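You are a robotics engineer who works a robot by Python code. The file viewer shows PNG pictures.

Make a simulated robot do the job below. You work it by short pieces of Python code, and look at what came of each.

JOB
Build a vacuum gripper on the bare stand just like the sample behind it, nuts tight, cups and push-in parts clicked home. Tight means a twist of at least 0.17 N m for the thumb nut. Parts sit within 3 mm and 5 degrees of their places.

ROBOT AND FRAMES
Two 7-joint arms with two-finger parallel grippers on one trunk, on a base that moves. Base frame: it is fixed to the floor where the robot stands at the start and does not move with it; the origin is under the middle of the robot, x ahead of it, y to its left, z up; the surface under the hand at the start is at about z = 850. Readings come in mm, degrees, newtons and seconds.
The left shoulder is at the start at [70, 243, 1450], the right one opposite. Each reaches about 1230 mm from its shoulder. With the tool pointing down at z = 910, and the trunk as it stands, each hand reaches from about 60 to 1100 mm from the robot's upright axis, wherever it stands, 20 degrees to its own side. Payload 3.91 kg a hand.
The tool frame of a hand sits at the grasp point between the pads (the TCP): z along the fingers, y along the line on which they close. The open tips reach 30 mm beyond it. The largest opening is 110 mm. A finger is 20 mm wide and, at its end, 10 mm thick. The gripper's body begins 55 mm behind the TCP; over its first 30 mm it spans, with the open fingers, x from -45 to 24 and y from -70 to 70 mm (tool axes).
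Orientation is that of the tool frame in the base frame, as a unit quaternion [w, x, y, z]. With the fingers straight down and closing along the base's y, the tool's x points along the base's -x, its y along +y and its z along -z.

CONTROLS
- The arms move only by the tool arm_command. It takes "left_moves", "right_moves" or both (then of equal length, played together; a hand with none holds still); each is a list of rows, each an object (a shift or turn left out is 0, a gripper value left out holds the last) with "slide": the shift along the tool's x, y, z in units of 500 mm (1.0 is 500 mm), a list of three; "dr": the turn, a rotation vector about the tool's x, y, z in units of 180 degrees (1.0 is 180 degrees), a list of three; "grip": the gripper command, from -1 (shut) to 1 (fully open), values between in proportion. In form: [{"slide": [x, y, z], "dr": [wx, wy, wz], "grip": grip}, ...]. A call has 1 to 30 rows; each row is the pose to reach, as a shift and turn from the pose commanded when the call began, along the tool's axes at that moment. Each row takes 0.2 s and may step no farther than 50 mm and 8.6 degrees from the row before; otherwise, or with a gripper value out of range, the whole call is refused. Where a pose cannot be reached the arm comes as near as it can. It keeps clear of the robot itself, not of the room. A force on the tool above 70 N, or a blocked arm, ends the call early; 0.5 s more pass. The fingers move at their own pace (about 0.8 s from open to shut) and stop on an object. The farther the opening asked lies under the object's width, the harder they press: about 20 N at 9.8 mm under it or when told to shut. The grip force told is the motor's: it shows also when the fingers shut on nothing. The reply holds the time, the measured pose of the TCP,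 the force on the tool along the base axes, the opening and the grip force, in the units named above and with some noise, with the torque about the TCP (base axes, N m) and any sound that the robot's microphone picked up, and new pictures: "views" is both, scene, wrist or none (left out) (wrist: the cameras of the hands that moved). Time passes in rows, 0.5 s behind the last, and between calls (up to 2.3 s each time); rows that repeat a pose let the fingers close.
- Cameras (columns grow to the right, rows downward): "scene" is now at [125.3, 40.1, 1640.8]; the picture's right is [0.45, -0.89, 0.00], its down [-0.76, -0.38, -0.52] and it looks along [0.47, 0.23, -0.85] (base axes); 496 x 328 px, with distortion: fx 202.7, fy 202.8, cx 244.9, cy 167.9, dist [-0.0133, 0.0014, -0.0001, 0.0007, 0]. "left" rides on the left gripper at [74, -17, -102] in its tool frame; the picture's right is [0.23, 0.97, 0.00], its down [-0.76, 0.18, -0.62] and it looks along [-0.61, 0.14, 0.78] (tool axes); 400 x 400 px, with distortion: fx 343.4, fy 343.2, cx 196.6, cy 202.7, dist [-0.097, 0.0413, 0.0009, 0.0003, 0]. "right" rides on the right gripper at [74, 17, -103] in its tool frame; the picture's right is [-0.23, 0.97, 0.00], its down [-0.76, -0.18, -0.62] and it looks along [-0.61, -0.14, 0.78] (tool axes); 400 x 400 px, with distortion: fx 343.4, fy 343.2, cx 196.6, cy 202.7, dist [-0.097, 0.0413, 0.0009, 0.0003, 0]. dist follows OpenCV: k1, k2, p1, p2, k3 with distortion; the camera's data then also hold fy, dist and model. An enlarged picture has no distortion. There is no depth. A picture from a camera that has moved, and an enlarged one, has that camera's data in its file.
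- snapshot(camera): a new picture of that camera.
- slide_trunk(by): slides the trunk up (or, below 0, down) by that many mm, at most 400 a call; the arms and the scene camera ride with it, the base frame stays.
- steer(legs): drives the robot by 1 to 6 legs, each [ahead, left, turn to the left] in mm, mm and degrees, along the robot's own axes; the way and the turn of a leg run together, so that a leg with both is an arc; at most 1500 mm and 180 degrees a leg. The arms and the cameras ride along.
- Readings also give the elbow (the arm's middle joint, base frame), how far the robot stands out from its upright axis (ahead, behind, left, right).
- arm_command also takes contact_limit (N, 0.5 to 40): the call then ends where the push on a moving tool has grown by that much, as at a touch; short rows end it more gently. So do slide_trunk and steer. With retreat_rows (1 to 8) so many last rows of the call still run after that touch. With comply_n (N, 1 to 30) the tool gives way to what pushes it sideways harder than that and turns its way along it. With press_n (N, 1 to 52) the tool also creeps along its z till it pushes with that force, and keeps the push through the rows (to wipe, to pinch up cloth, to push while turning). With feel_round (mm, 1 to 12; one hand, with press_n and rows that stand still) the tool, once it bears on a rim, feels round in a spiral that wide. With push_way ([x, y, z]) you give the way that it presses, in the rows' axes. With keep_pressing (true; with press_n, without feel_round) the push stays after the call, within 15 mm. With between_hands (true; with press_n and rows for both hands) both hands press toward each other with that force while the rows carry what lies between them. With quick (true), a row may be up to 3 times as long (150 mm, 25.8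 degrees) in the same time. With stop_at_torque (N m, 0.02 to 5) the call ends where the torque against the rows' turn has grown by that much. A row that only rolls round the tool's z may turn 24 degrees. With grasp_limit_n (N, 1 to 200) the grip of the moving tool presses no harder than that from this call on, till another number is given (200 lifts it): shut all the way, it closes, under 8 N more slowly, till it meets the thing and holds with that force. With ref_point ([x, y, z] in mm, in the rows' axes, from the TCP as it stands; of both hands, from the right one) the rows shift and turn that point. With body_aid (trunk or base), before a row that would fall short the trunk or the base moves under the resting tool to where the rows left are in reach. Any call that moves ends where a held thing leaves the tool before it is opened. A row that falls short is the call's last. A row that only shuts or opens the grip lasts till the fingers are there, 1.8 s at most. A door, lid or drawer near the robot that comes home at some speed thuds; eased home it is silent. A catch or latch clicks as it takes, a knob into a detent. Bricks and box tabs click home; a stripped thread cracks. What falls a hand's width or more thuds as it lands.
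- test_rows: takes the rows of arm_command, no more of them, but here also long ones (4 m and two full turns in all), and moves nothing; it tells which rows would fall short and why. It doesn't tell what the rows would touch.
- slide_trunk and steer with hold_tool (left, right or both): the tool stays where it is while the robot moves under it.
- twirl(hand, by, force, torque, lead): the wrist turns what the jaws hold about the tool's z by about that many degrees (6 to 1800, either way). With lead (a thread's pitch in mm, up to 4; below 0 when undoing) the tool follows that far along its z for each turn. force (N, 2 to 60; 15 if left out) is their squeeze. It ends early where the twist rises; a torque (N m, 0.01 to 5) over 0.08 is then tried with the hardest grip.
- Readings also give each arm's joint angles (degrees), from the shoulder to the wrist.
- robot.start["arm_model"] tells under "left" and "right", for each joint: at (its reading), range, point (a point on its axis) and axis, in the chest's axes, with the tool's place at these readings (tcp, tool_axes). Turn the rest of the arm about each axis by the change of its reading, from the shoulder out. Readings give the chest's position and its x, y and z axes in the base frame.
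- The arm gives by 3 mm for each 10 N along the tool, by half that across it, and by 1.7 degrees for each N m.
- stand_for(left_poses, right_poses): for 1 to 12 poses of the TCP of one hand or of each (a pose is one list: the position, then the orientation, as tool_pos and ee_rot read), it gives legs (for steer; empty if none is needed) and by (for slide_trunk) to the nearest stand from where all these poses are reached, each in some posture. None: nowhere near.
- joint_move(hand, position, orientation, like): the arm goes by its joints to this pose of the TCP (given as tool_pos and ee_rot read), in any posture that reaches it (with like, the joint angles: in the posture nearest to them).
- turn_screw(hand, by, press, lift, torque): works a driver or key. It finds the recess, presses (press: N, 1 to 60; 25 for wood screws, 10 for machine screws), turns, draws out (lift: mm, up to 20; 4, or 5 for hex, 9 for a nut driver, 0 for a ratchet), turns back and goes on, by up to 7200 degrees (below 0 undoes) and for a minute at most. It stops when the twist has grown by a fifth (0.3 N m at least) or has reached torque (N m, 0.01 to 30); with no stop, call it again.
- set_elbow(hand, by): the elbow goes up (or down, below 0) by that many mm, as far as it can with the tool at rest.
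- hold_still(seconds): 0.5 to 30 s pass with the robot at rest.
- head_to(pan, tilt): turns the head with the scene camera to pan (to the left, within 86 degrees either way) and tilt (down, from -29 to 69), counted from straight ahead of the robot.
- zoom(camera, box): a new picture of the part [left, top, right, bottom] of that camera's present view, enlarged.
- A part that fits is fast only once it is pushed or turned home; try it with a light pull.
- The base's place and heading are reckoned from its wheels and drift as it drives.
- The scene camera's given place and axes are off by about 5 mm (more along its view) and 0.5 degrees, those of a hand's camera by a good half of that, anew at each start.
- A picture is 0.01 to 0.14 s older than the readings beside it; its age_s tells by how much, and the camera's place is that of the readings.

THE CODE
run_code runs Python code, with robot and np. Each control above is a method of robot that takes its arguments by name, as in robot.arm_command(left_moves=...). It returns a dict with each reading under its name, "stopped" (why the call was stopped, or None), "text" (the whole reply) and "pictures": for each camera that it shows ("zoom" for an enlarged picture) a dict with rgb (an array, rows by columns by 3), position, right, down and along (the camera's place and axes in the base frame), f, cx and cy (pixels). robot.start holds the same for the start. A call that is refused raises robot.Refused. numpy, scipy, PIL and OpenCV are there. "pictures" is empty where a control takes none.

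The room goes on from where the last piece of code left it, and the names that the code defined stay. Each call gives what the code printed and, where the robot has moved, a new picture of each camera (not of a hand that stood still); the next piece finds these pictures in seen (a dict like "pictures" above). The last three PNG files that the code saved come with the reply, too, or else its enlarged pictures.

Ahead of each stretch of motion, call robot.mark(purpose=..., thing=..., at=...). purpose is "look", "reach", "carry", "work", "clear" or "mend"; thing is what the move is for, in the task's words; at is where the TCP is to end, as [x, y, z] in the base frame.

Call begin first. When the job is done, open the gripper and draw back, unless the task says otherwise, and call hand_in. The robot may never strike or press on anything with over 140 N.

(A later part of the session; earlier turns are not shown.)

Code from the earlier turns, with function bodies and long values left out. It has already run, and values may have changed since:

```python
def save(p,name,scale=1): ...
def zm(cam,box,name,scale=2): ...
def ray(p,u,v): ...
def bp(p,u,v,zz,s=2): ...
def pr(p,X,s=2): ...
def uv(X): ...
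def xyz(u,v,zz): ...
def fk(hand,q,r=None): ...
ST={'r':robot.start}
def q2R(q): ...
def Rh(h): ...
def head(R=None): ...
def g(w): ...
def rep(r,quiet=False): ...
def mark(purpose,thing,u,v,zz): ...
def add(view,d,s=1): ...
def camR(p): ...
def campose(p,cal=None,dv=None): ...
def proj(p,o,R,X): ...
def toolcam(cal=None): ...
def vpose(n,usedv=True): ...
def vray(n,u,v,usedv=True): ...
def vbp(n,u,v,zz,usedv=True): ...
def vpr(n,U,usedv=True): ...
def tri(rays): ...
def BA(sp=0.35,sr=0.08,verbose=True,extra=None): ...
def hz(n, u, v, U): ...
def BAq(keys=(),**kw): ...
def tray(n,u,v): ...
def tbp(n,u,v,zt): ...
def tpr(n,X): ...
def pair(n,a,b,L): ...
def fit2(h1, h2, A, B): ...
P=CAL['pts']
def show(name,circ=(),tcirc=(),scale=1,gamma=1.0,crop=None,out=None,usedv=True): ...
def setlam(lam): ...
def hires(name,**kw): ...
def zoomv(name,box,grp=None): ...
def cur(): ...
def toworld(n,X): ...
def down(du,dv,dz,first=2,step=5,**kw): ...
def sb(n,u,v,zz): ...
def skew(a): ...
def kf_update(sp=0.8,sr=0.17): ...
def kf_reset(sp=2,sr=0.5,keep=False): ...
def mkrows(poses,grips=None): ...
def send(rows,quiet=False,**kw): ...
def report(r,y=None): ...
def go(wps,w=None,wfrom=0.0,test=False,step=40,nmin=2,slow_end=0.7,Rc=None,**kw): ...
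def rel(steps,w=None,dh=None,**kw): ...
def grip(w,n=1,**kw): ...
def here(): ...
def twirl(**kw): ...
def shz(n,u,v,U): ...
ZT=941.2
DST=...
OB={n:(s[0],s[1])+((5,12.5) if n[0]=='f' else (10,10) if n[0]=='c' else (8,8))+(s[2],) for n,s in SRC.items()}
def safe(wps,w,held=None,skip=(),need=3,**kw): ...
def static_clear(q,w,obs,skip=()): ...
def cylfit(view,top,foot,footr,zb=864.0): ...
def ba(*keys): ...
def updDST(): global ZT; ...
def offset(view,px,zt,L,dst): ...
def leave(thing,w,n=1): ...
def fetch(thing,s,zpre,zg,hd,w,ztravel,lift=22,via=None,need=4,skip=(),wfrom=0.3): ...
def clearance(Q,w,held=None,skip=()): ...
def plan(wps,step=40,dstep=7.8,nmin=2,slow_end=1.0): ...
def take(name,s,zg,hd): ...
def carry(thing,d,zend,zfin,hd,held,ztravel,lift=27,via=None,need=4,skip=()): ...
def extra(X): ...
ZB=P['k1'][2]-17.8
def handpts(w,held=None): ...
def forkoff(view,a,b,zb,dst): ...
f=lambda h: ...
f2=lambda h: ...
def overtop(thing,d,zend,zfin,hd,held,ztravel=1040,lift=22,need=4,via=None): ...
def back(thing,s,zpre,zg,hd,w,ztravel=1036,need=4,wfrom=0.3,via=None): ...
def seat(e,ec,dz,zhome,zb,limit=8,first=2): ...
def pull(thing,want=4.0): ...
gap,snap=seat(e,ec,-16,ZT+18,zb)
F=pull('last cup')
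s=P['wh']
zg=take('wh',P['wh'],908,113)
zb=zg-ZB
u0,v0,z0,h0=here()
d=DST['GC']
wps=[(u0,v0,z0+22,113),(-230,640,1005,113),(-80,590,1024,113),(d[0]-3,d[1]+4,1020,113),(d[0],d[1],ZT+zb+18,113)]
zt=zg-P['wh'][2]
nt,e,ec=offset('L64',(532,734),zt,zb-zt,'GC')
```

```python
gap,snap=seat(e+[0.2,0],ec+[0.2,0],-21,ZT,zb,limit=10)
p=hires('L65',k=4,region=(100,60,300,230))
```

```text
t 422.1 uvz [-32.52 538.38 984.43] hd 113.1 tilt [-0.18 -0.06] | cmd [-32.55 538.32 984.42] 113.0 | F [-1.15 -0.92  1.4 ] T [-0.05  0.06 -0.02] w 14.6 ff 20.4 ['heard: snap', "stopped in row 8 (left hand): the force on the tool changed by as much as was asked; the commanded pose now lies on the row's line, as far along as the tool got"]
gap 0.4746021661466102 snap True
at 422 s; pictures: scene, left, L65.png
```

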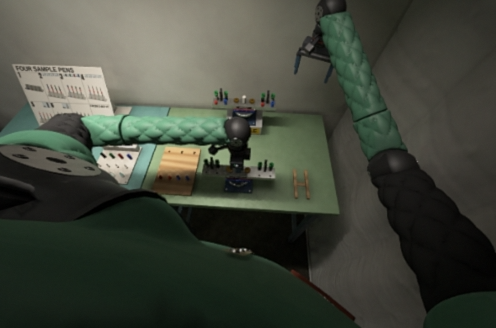

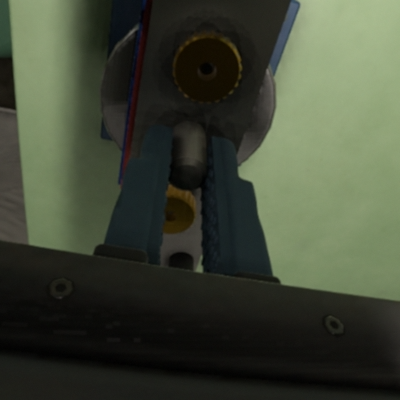

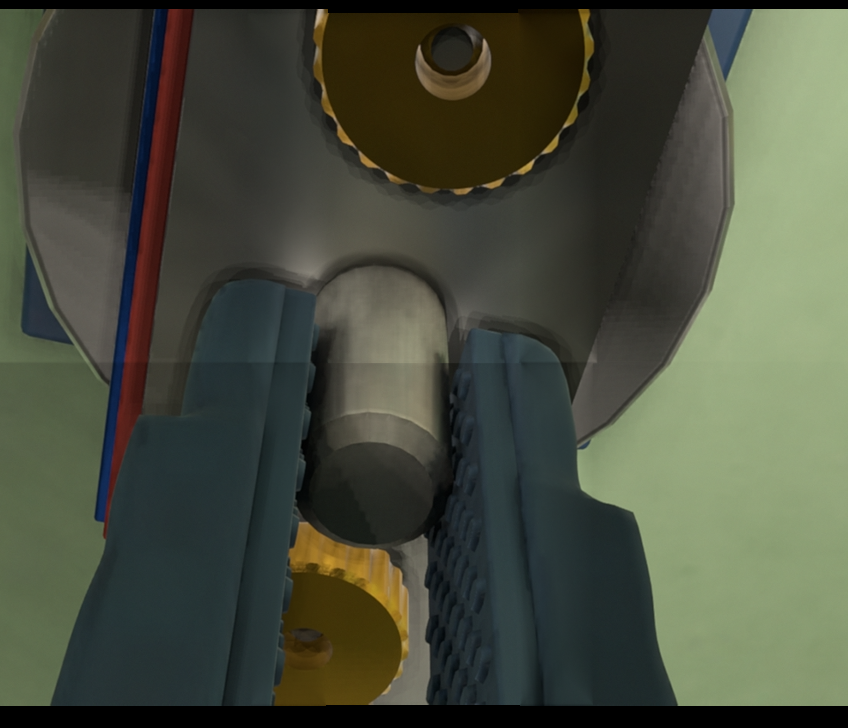

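```python
F=pull('white push-in part');assert F<-2.5
r=leave('white push-in part',25);OB['GC']=DST['GC']+(8,8,974)
s=P['b2'];u0,v0,z0,h0=here()
wps=[(u0,v0,1013,h0),(-70,528,1033,130),(-180,520,1032,178),(s[0]+3,s[1],965,200),(s[0],s[1],925,203)]
safe(wps,25,skip=('board',),need=4)
mark('reach','blue fitting',s[0],s[1],900)
r=go(wps,w=24)
p=hires('L66',k=3)
```

```text
t 422.7 uvz [-32.45 538.43 984.41] hd 113.1 tilt [-0.19 -0.09] | cmd [-32.54 538.33 986.17] 113.0 | F [-2.53 -1.54 -3.81] T [-0.03  0.05  0.01] w 14.6 ff 19.6 []
pull -3.81 rise -0.02
t 424.3 uvz [-32.35 538.36 985.08] hd 113.0 tilt [ 0.   -0.16] | cmd [-32.5  538.34 985.66] 113.0 | F [ 0.33 -0.74 -0.29] T [0.01 0.01 0.01] w 24.8 ff 0.1 []
[('GC', (6.3, [-33.0, 538.0, 1009.0, 113.0])), ('Q1', (9.6, [-135.0, 521.0, 1033.0, 160.0])), ('b2', (10.2, [-253.0, 525.0, 925.0, 203.0]))]
t 428.1 uvz [-252.7   525.71  926.43] hd 203.1 tilt [ 0.32 -0.18] | cmd [-252.9   525.14  925.5 ] 203.0 | F [-0.45 -0.03  0.2 ] T [-0.02  0.05  0.01] w 24.8 ff 0.1 []
at 428 s; pictures: scene, left, L66.png
```

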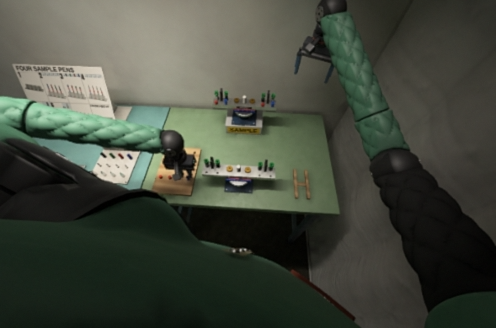

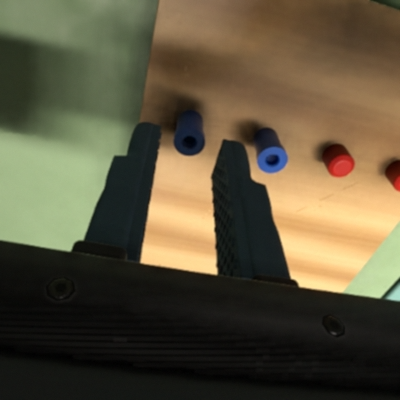

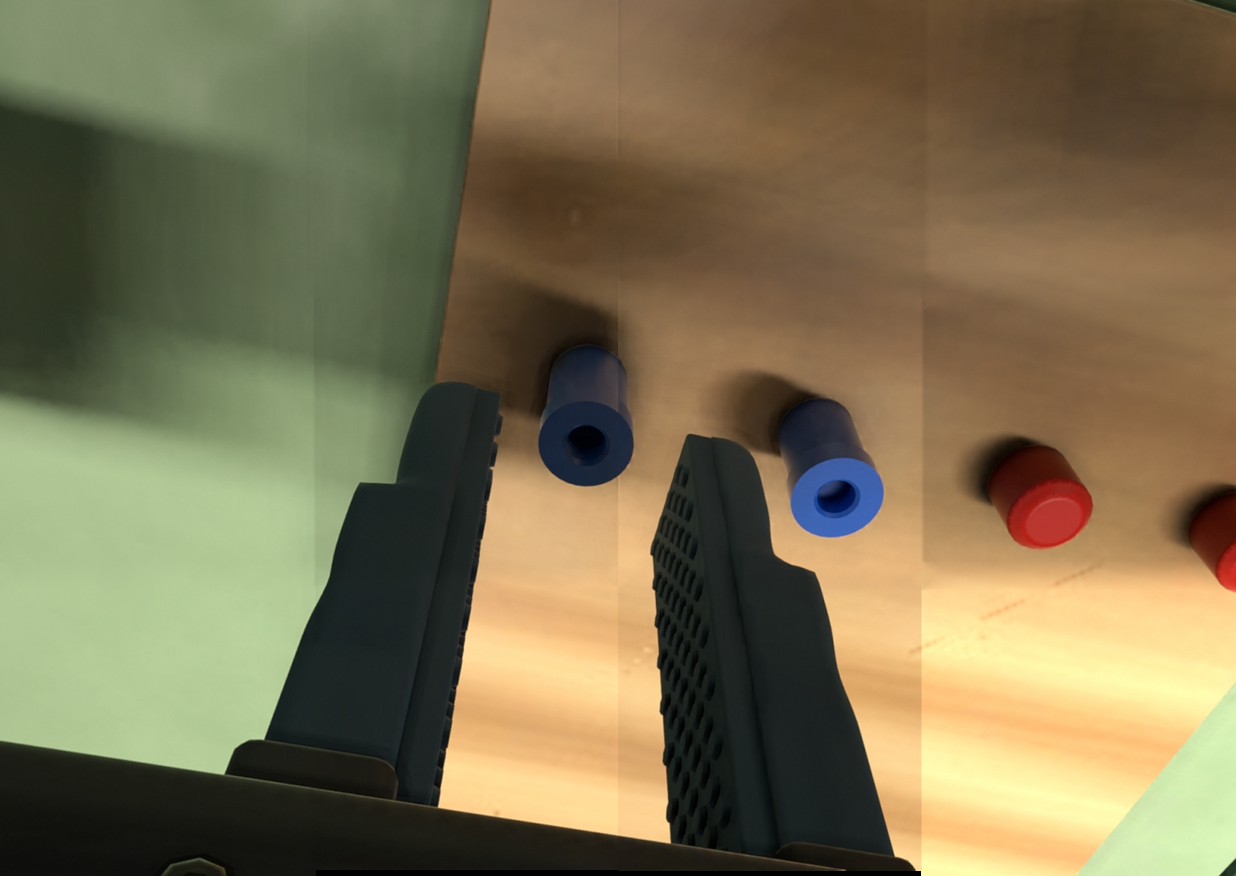

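```python
add('L66',dict(b2=(586.3,444.3),b1=(837,497.5),r2=(1051.5,519.5)))
ba('L66','b2','b1','r2')
zg=take('b2',P['b2'],900,203);zb=zg-ZB;print(zb)
def front(thing,d,zb,r_):
    u0,v0,z0,h0=here();zend=ZT+zb+17
    wps=[(u0,v0,z0+22,203),(min(-205,(u0+d[0])/2),514,zend+8,203)]
    if d[0]>-60: wps.append((-60,510,zend+24,203))
    wps+=[(d[0]-16,d[1]-3,zend+18,203),(d[0],d[1],zend,203)]
    safe(wps,ST['r']['left_grip_width'],held=(r_,zb+11),skip=('board',),need=4)
    Q=plan(wps,slow_end=0.7);t=robot.test_rows(left_moves=mkrows([(xyz(*q[:3]),Rh(q[3])) for q in Q]))['text'];assert 'every row is in reach' in t,t
    mark('carry',thing,d[0],d[1],ZT+zb);return go(wps)
r=front('blue fitting',DST['G4'],zb,7)
p=hires('L67',k=4,region=(60,0,340,260))
```

```text
L0 rms px 0.84 [('k2', array([ 0.7, -2.1]))]
L1 rms px 0.69 [('barFL', array([-1.4,  2.4]))]
L40 rms px 0.96 [('bdBR', array([-2.9,  0.5]))]
L66 rms px 0.27 []
cost 85.57786535395633 left [ 0.23  3.6   3.04 -0.11  0.04 -0.15] [0.2  0.16 0.85 0.05 0.05 0.05] 
scene [ 1.91  0.66 -5.13 -0.19  0.16 -0.21] fing [ 9.75  0.95 30.08]
L66 [-0.57 -0.36 -0.23  0.    0.   -0.  ]
r2 [-333.07  525.12  878.64] [0.23 0.23 0.87]
b1 [-293.13  525.03  887.03] [0.21 0.2  0.87]
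b2 [-253.02  525.01  886.83] [0.2  0.2  0.87]
t 429.2 uvz [-253.4   525.24  900.18] hd 203.0 tilt [ 0.16 -0.08] | cmd [-253.09  525.05  900.03] 203.0 | F [ 0.38  0.38 -0.1 ] T [ 0.01 -0.02  0.04] w 24.8 ff 0.2 []
t 429.8 uvz [-253.46  525.41  900.8 ] hd 203.0 tilt [0.34 0.31] | cmd [-253.14  525.14  900.18] 203.0 | F [-0.05  0.04  0.  ] T [-0.01 -0.02 -0.02] w 13.3 ff 20.4 []
35.57781584951897
[('bar', (5.6, [95.0, 522.0, 993.0, 203.0])), ('Q2', (6.9, [95.0, 522.0, 993.0, 203.0])), ('M1', (11.2, [-251.0, 525.0, 928.0, 203.0]))]
t 433.2 uvz [ 95.55 522.11 993.08] hd 203.1 tilt [-0.02 -0.04] | cmd [ 95.11 522.25 993.26] 203.0 | F [-0.4 -0.7 -0.8] T [-0.02 -0.01 -0.04] w 13.2 ff 20.0 []
at 433 s; pictures: scene, left, L67.png
```

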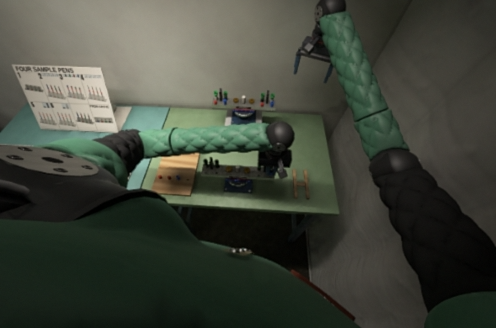

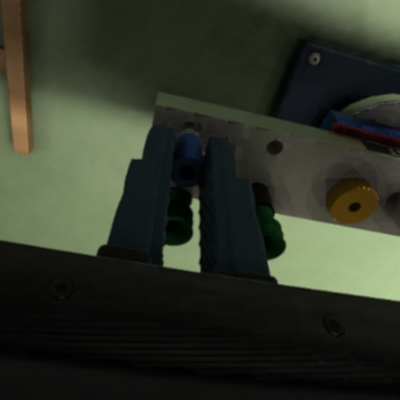

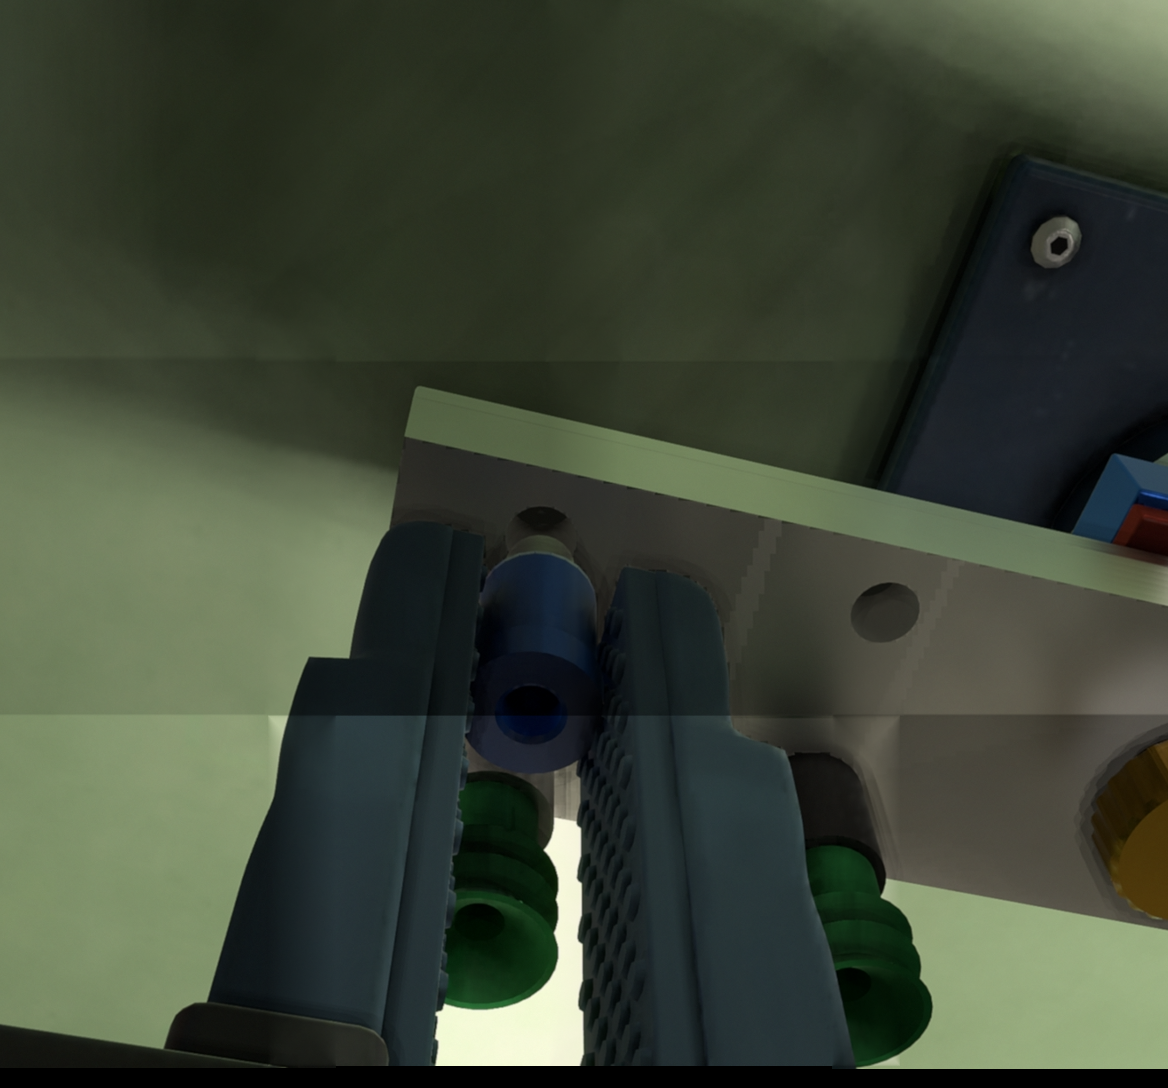

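```python
add('L67',dict(G3=(885,612),scFR=(1059,246)))
ba('L67');updDST()
zt=zg-P['b2'][2]-0.3
nt,e,ec=offset('L67',(531.5,713.3),zt,zb-zt,'G4')
show('L67',circ=[(DST['G4']+(ZT,),4.15)],tcirc=[(nt,7.3),(nt+[0,0,zb-zt],6.5),(nt+[0,0,zb-zt+10],3.9)],crop=(420,470,650,800),scale=3,gamma=0.6,out='o')
```

```text
L0 rms px 0.84 [('k2', array([ 0.7, -2.1]))]
L1 rms px 0.69 [('barFL', array([-1.4,  2.4]))]
L40 rms px 0.96 [('bdBR', array([-2.9,  0.5]))]
L67 rms px 0.15 []
cost 85.70434432133882 left [ 0.23  3.59  3.04 -0.11  0.04 -0.15] [0.2  0.16 0.85 0.05 0.05 0.05] 
scene [ 1.94  0.71 -5.16 -0.19  0.16 -0.21] fing [ 9.75  0.95 30.08]
L67 [-0.02  0.16  0.17  0.    0.    0.  ]
bar [-33.26 538.05] 0.11 940.79 max res 0.13
in tool [ 0.34 -0.13 13.67] bottom at [ 95.51 521.79 957.67] error [-0.64  0.51] error by cmd [-0.36  0.39]
at 433 s; pictures: o.png
```

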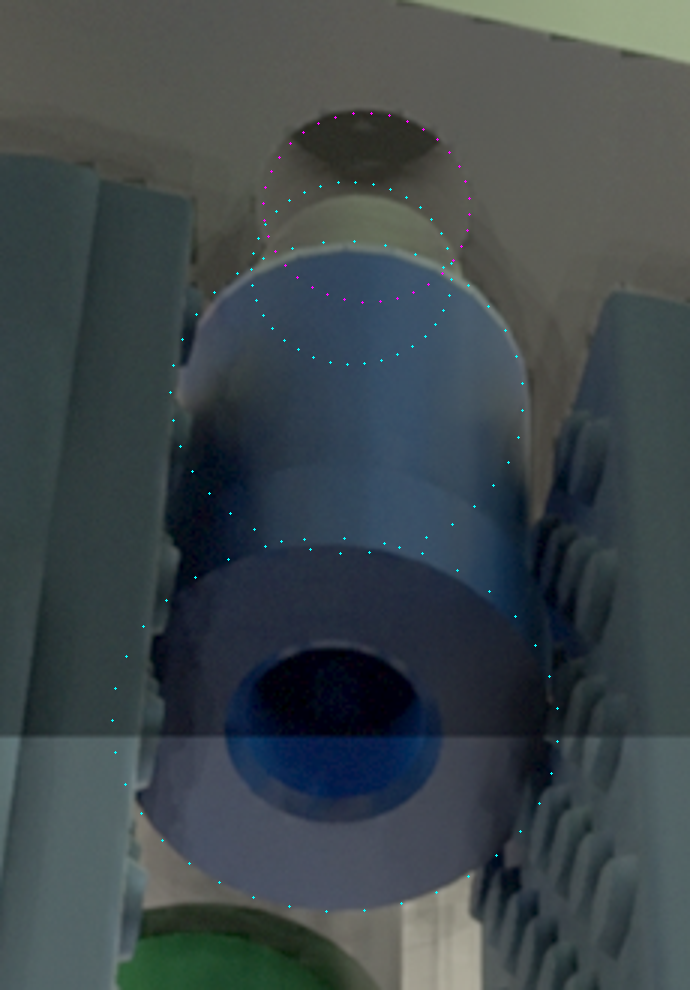

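```python
def backfront(thing,s,zpre,zg,w):
    u0,v0,z0,h0=here()
    wps=[(u0,v0,z0+24,203)]
    if u0>-60: wps+=[(u0-30,v0-12,1012,203),(-150,510,1010,203)]
    else: wps+=[(u0-30,v0-8,1008,203)]
    wps+=[(s[0]+4,s[1]-1,zpre+38,203),(s[0],s[1],zpre,203)]
    safe(wps,w,skip=('board',),need=4);mark('reach',thing,s[0],s[1],zg);return go(wps)
gap,snap=seat(e+[0.3,-0.1],ec+[0.3,-0.1],-21,ZT,zb,limit=10)
p=hires('L68',k=4,region=(100,60,300,230))
assert snap
F=pull('blue fitting');assert F<-2.5
r=leave('blue fitting',24);OB['G4']=DST['G4']+(7.3,7.3,962.5)
r=backfront('red plug',P['r2'],917,898,24)
p=hires('L69',k=3)
```

```text
t 435.6 uvz [ 94.9  522.94 976.15] hd 203.0 tilt [-0.1  -0.03] | cmd [ 94.91 522.66 976.15] 203.0 | F [-2.81 -0.98  1.8 ] T [-0.06 -0.06 -0.03] w 13.2 ff 19.8 ['heard: snap', "stopped in row 8 (left hand): the force on the tool changed by as much as was asked; the commanded pose now lies on the row's line, as far along as the tool got"]
gap -0.22158890508228524 snap True
t 436.3 uvz [ 95.12 522.78 976.02] hd 203.0 tilt [-0.11  0.16] | cmd [ 94.92 522.66 978.09] 203.0 | F [-1.88  0.93 -6.48] T [ 0.05 -0.02 -0.01] w 13.2 ff 20.0 []
pull -6.48 rise -0.13
t 437.9 uvz [ 94.2  522.19 976.82] hd 203.0 tilt [ 0.2 -0. ] | cmd [ 94.74 522.53 977.35] 203.0 | F [0.36 0.02 0.42] T [-0.01  0.02  0.  ] w 24.0 ff 0.1 []
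[('G4', (4.7, [94.0, 522.0, 995.0, 203.0])), ('Q2', (7.0, [94.0, 522.0, 995.0, 203.0])), ('r2', (9.3, [-333.0, 525.0, 917.0, 203.0]))]
t 441.7 uvz [-333.51  523.87  918.59] hd 203.0 tilt [ 0.28 -0.03] | cmd [-333.25  524.52  917.81] 203.0 | F [-0.04  0.67 -0.4 ] T [0.   0.01 0.  ] w 24.0 ff 0.1 []
at 442 s; pictures: scene, left, L68.png, L69.png
```

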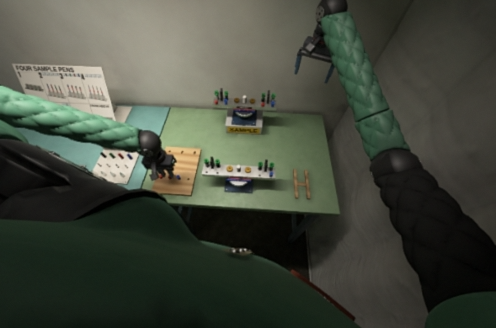

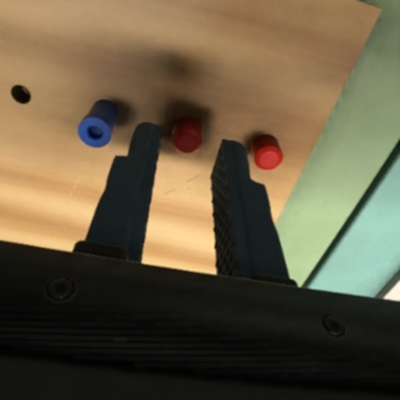

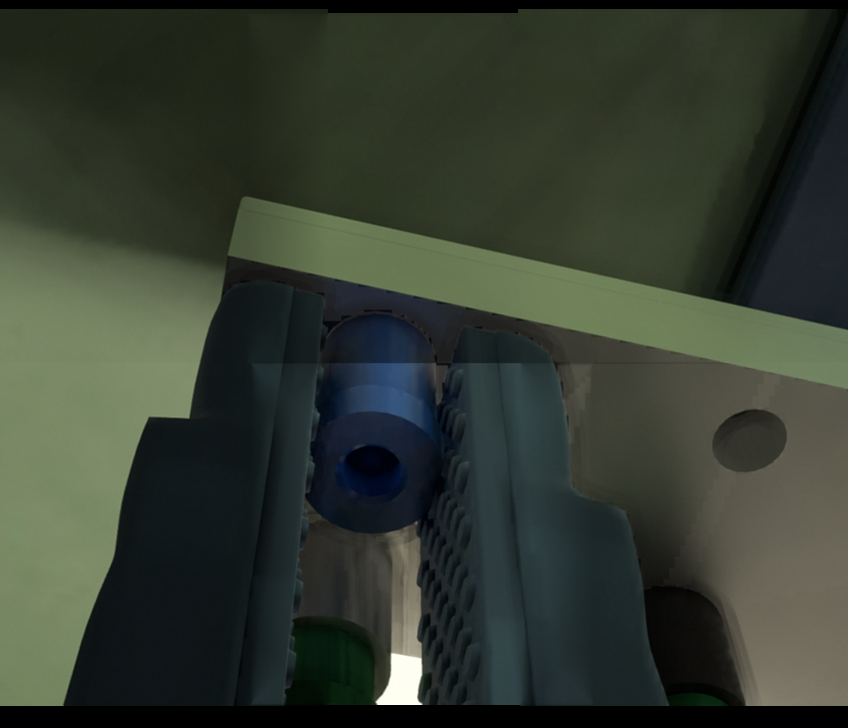

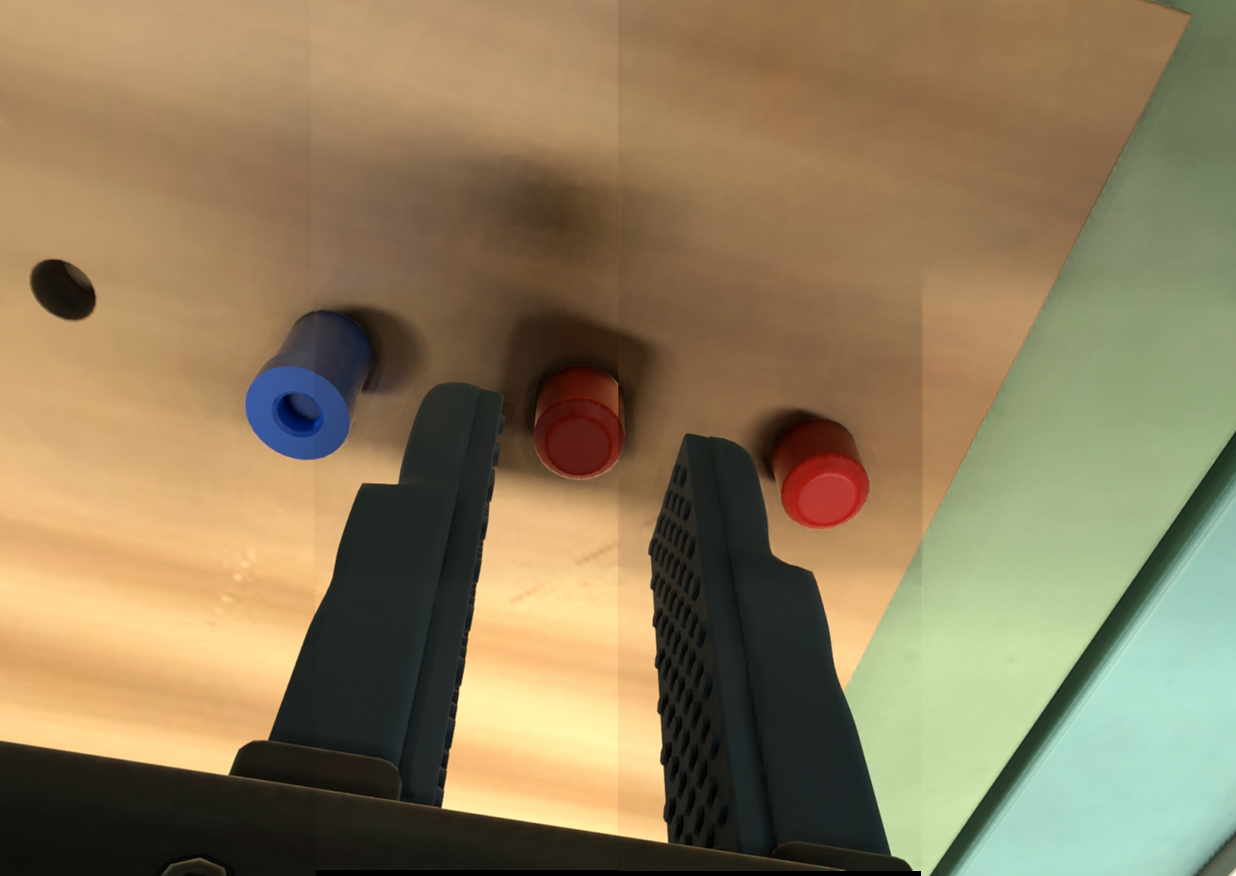

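```python
add('L69',dict(r2=(578.5,445),b1=(298,413),r1=(826.5,498.5)))
ba('L69','r2','b1','r1')
zg=take('r2',P['r2'],898.5,203);zb=zg-ZB;print(zb)
r=front('red plug',DST['G3'],zb,7)
p=hires('L70',k=4,region=(60,0,340,260))
```

```text
L0 rms px 0.85 [('k2', array([ 0.7, -2.1]))]
L1 rms px 0.69 [('barFL', array([-1.4,  2.4]))]
L40 rms px 0.96 [('bdBR', array([-2.9,  0.5]))]
L69 rms px 0.44 []
cost 86.83576342276595 left [ 0.21  3.59  3.04 -0.11  0.04 -0.16] [0.2  0.16 0.85 0.05 0.05 0.04] 
scene [ 2.01  0.67 -5.13 -0.19  0.16 -0.22] fing [ 9.75  0.94 30.07]
L69 [ 0.32  0.27  0.   -0.01 -0.    0.01]
r1 [-372.88  525.17  878.72] [0.26 0.26 0.9 ]
r2 [-333.05  525.1   878.63] [0.22 0.21 0.87]
b1 [-293.1   524.97  886.98] [0.21 0.19 0.87]
t 442.6 uvz [-332.89  524.77  900.48] hd 203.1 tilt [ 0.22 -0.14] | cmd [-333.    524.97  899.18] 203.0 | F [0.75 0.23 0.3 ] T [ 0.03  0.03 -0.01] w 24.0 ff 0.0 []
t 443.2 uvz [-332.85  524.84  900.9 ] hd 202.9 tilt [ 0.24 -0.18] | cmd [-332.96  524.94  899.6 ] 203.0 | F [ 0.15 -0.12  0.41] T [0.   0.05 0.01] w 12.9 ff 20.3 []
35.67985018182799
[('bar', (5.6, [51.0, 522.0, 993.0, 203.0])), ('Q2', (7.0, [51.0, 522.0, 993.0, 203.0])), ('nutR', (11.3, [6.0, 515.0, 1015.0, 203.0]))]
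t 446.6 uvz [ 51.81 521.86 991.97] hd 203.1 tilt [-0.06  0.03] | cmd [ 51.25 522.09 992.78] 203.0 | F [-0.24  0.97  1.1 ] T [-0.03  0.03  0.01] w 12.9 ff 19.8 []
at 447 s; pictures: scene, left, L70.png
```

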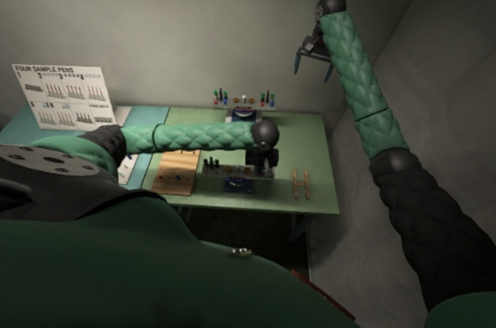

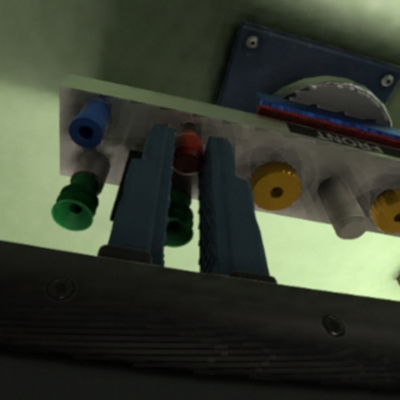

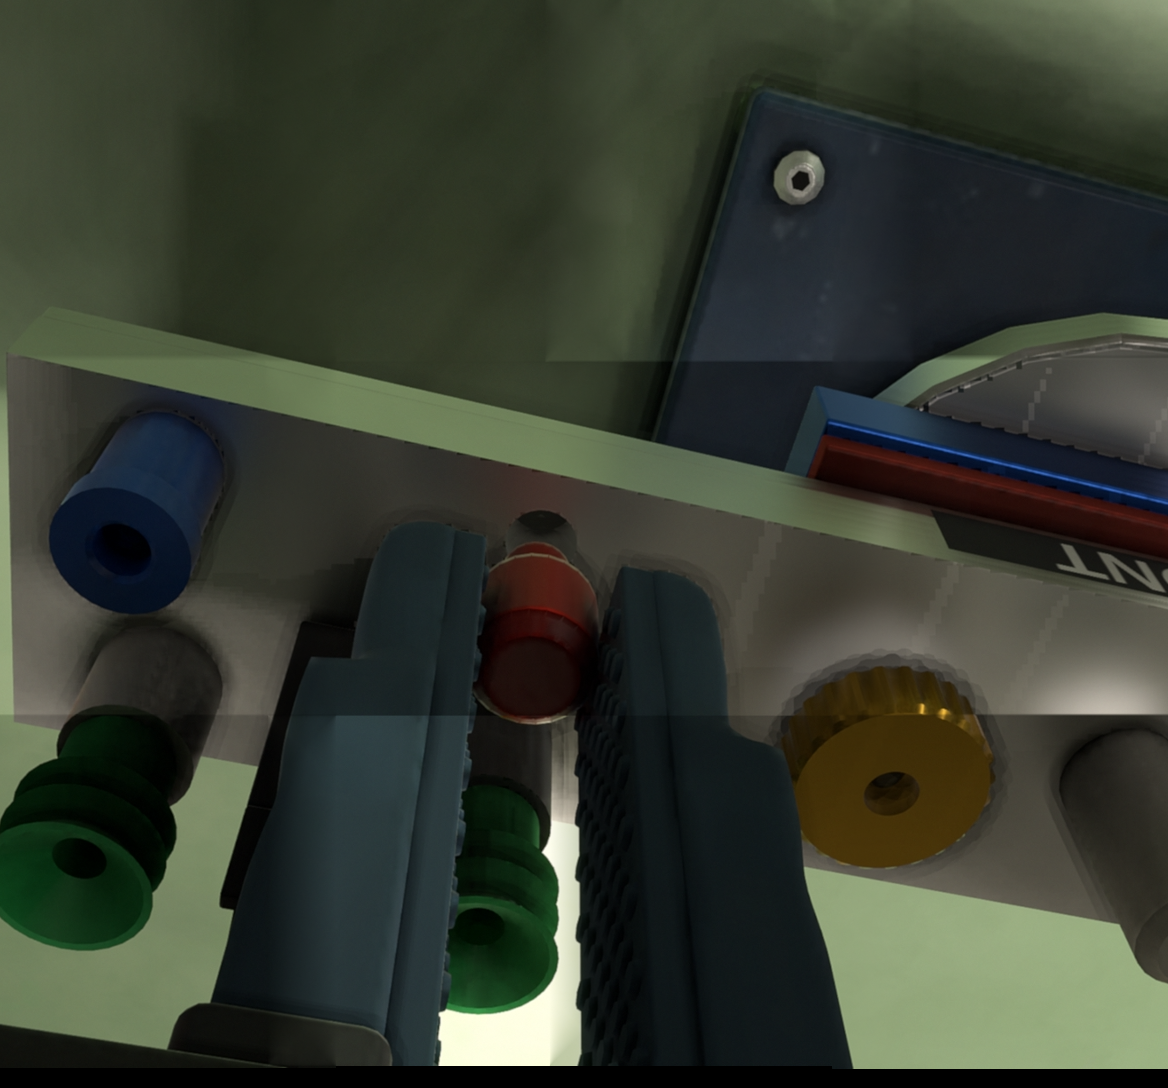

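```python
add('L28',dict(nutR=(578,507.5)));add('L34',dict(nutR=(956,515)))
add('L70',dict(nutR=(891.5,793.7),scFR=(800,180)))
ba('L70','nutR');updDST()
zt=zg-P['r2'][2]-0.5
nt,e,ec=offset('L70',(533,677.5),zt,13.4,'G3')
show('L70',circ=[(DST['G3']+(ZT,),4.15)],tcirc=[(nt,4.7),(nt+[0,0,13.4],6.6),(nt+[0,0,13.4+9],3.6)],crop=(420,470,650,760),scale=3,gamma=0.6,out='o')
```

```text
L0 rms px 0.85 [('k2', array([ 0.7, -2.1]))]
L1 rms px 0.69 [('barFL', array([-1.4,  2.4]))]
L40 rms px 0.96 [('bdBR', array([-2.9,  0.5]))]
L70 rms px 0.40 []
cost 87.68685317850867 left [ 0.21  3.59  3.05 -0.11  0.04 -0.16] [0.2  0.16 0.85 0.05 0.05 0.04] 
scene [ 2.04  0.72 -5.19 -0.19  0.16 -0.22] fing [ 9.75  0.94 30.07]
L70 [-0.07  0.43  0.23  0.01  0.01 -0.  ]
nutR [  3.23 537.41 956.61] [0.19 0.22 0.89]
bar [-33.23 538.05] 0.12 940.74 max res 0.13
in tool [-0.61  0.08 21.78] bottom at [ 51.26 522.59 957.02] error [-0.36 -0.37] error by cmd [-0.25 -0.48]
at 447 s; pictures: o.png
```

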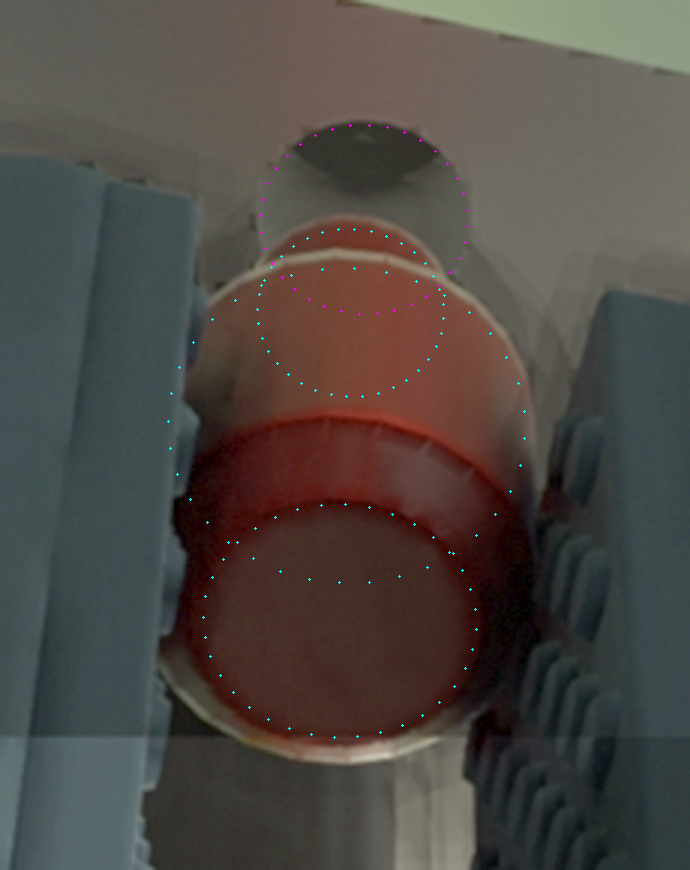

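```python
gap,snap=seat(e+[0,0.2],ec+[0,0.2],-20,ZT,zb,limit=10)
p=hires('L71',k=4,region=(100,60,300,230))
assert snap
F=pull('red plug');assert F<-2.5
r=leave('red plug',24);OB['G3']=DST['G3']+(7,7,954.5)
r=backfront('second blue fitting',P['b1'],925,900,24)
p=hires('L72',k=3)
```

```text
t 448.3 uvz [ 50.64 521.65 976.13] hd 203.1 tilt [-0.11  0.09] | cmd [ 50.92 521.86 972.96] 203.0 | F [-0.97 -0.24  7.7 ] T [-0.07  0.06 -0.04] w 12.9 ff 19.9 ['heard: snap']
gap -0.295756643402342 snap True
t 449.0 uvz [ 50.56 522.17 976.44] hd 203.0 tilt [-0.08 -0.04] | cmd [ 50.86 521.93 977.35] 203.0 | F [-2.16 -2.01 -1.07] T [-0.04  0.06 -0.01] w 12.9 ff 20.2 []
pull -1.07 rise 0.31
Traceback (most recent call last):
  File "code114", line 5, in <module>
    F=pull('red plug');assert F<-2.5
                              ^^^^^^
AssertionError
at 449 s; pictures: scene, left, L71.png
```

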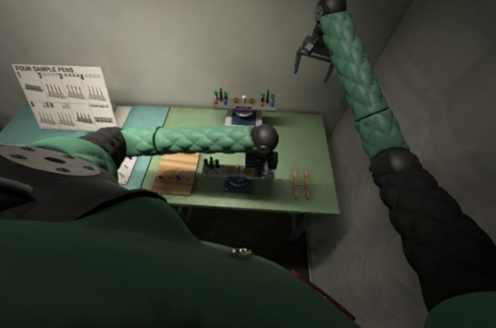

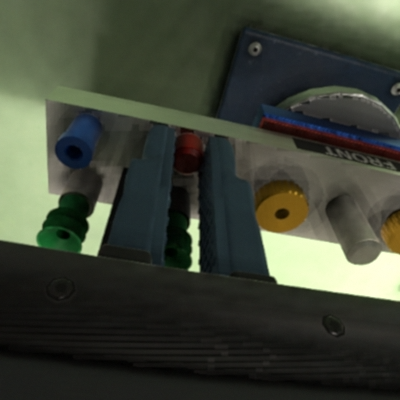

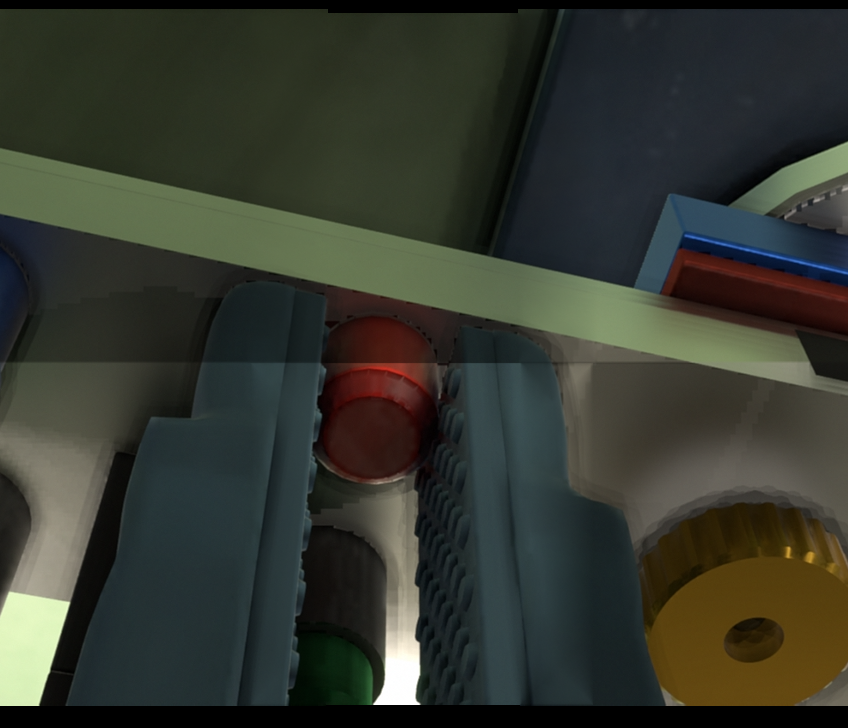

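```python
F=pull('red plug',3.5)
```

```text
t 449.7 uvz [ 50.57 522.2  976.42] hd 203.0 tilt [-0.1  -0.07] | cmd [ 50.85 521.95 978.58] 203.0 | F [-1.73 -2.03 -7.36] T [-0.04  0.01 -0.03] w 12.9 ff 19.9 []
pull -7.36 rise -0.02
at 450 s; pictures: scene
```

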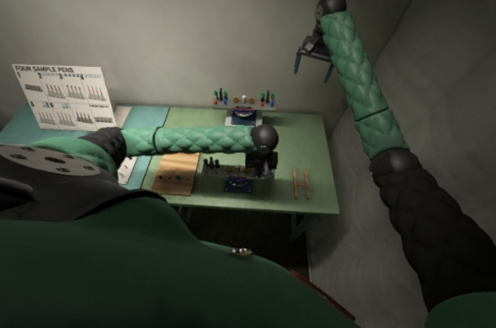

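```python
r=leave('red plug',24);OB['G3']=DST['G3']+(7,7,954.5)
r=backfront('second blue fitting',P['b1'],925,900,24)
p=hires('L72',k=3)
```

```text
t 451.6 uvz [ 50.19 522.49 976.4 ] hd 203.1 tilt [ 0.08 -0.06] | cmd [ 50.69 522.11 978.01] 203.0 | F [ 0.26 -0.38 -0.17] T [ 0.01 -0.01  0.03] w 23.7 ff 0.1 []
[('Q2', (7.4, [50.0, 522.0, 995.0, 203.0])), ('b1', (9.5, [-293.0, 525.0, 925.0, 203.0])), ('G3', (11.7, [50.0, 522.0, 995.0, 203.0]))]
t 455.0 uvz [-291.77  525.22  925.37] hd 203.1 tilt [ 0.15 -0.17] | cmd [-292.63  525.02  925.09] 203.0 | F [ 0.04 -0.67  0.4 ] T [-0.02  0.04  0.  ] w 23.7 ff 0.1 []
at 455 s; pictures: scene, left, L72.png
```

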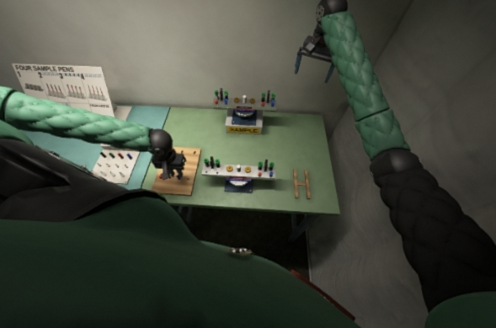

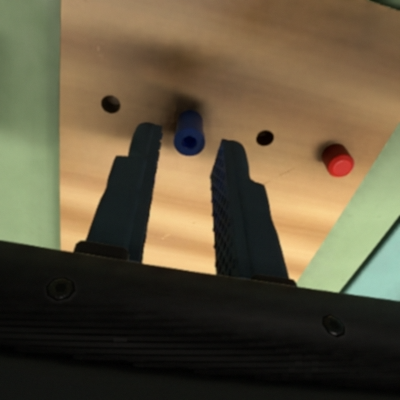

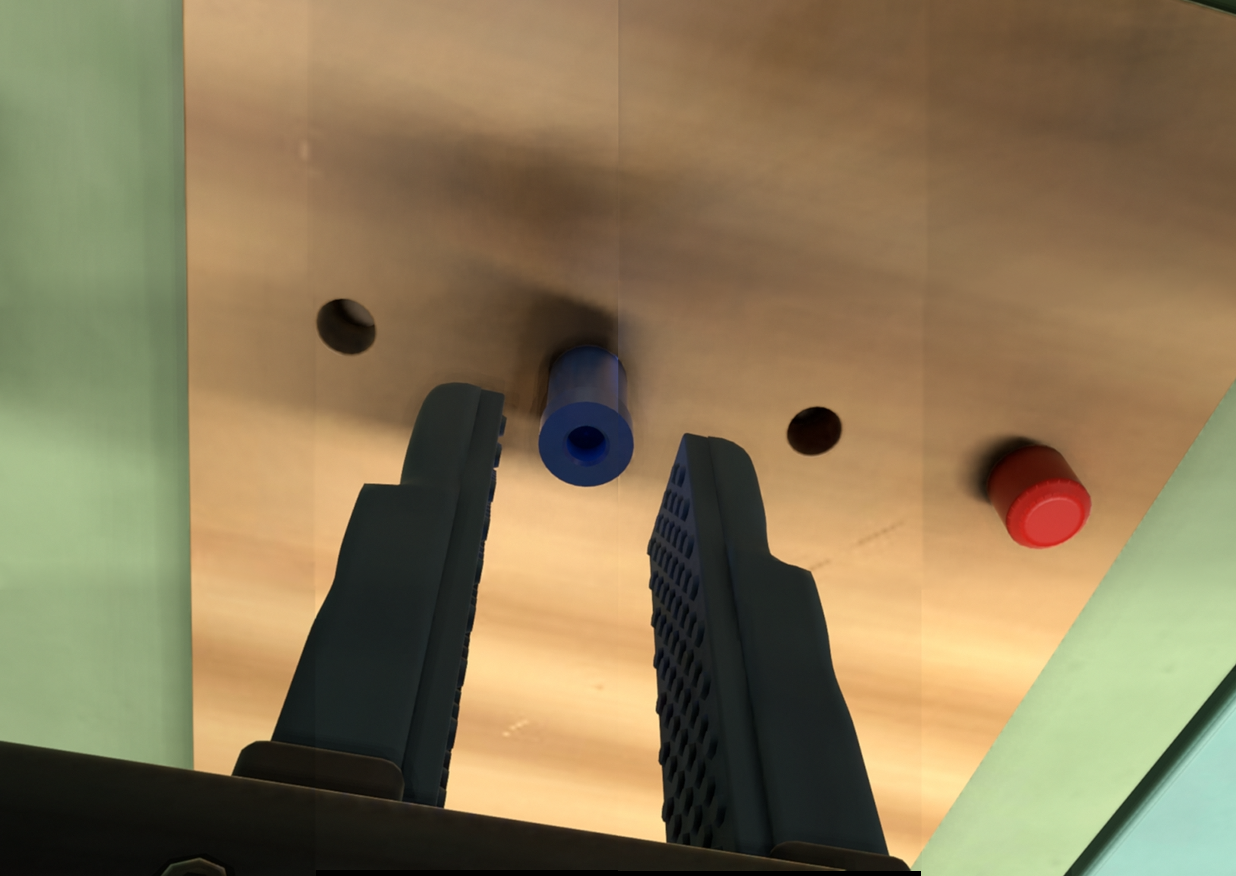

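```python
add('L72',dict(b1=(586.3,444.8),r1=(1050.5,519.5)))
ba('L72','b1','r1')
zg=take('b1',P['b1'],900,203);zb=zg-ZB;print(zb)
r=front('second blue fitting',DST['G2'],zb,7)
p=hires('L73',k=4,region=(60,0,340,260))
```

```text
L0 rms px 0.84 [('k2', array([ 0.7, -2.1]))]
L1 rms px 0.69 [('barFL', array([-1.4,  2.4]))]
L40 rms px 0.98 [('bdBR', array([-2.9,  0.5]))]
L72 rms px 0.26 []
cost 88.81911876436354 left [ 0.19  3.59  3.07 -0.11  0.04 -0.16] [0.2  0.16 0.85 0.05 0.05 0.04] 
scene [ 2.02  0.81 -5.08 -0.18  0.16 -0.22] fing [ 9.75  0.93 30.05]
L72 [-0.29  0.69  0.3   0.01  0.   -0.01]
r1 [-372.82  525.19  878.62] [0.24 0.26 0.89]
b1 [-293.05  524.99  886.94] [0.2  0.19 0.86]
t 456.1 uvz [-293.62  526.06  901.4 ] hd 203.1 tilt [ 0.02 -0.14] | cmd [-293.21  525.28  900.41] 203.0 | F [ 0.25  0.33 -0.2 ] T [ 0.01 -0.02 -0.03] w 23.7 ff 0.2 []
t 456.8 uvz [-292.98  526.    901.2 ] hd 203.1 tilt [0.12 0.25] | cmd [-293.15  525.45  900.58] 203.0 | F [-0.1   0.35 -0.18] T [ 0.01  0.01 -0.01] w 13.2 ff 19.6 []
35.977719902820354
[('bar', (5.5, [-117.0, 522.0, 994.0, 203.0])), ('Q1', (7.0, [-117.0, 522.0, 994.0, 203.0])), ('M2', (12.0, [-119.0, 522.0, 996.0, 203.0]))]
t 459.2 uvz [-117.63  522.43  994.73] hd 203.1 tilt [0.03 0.28] | cmd [-117.39  522.02  993.99] 203.0 | F [0.18 0.68 0.9 ] T [ 0.01  0.02 -0.01] w 13.2 ff 19.9 []
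at 459 s; pictures: scene, left, L73.png
```

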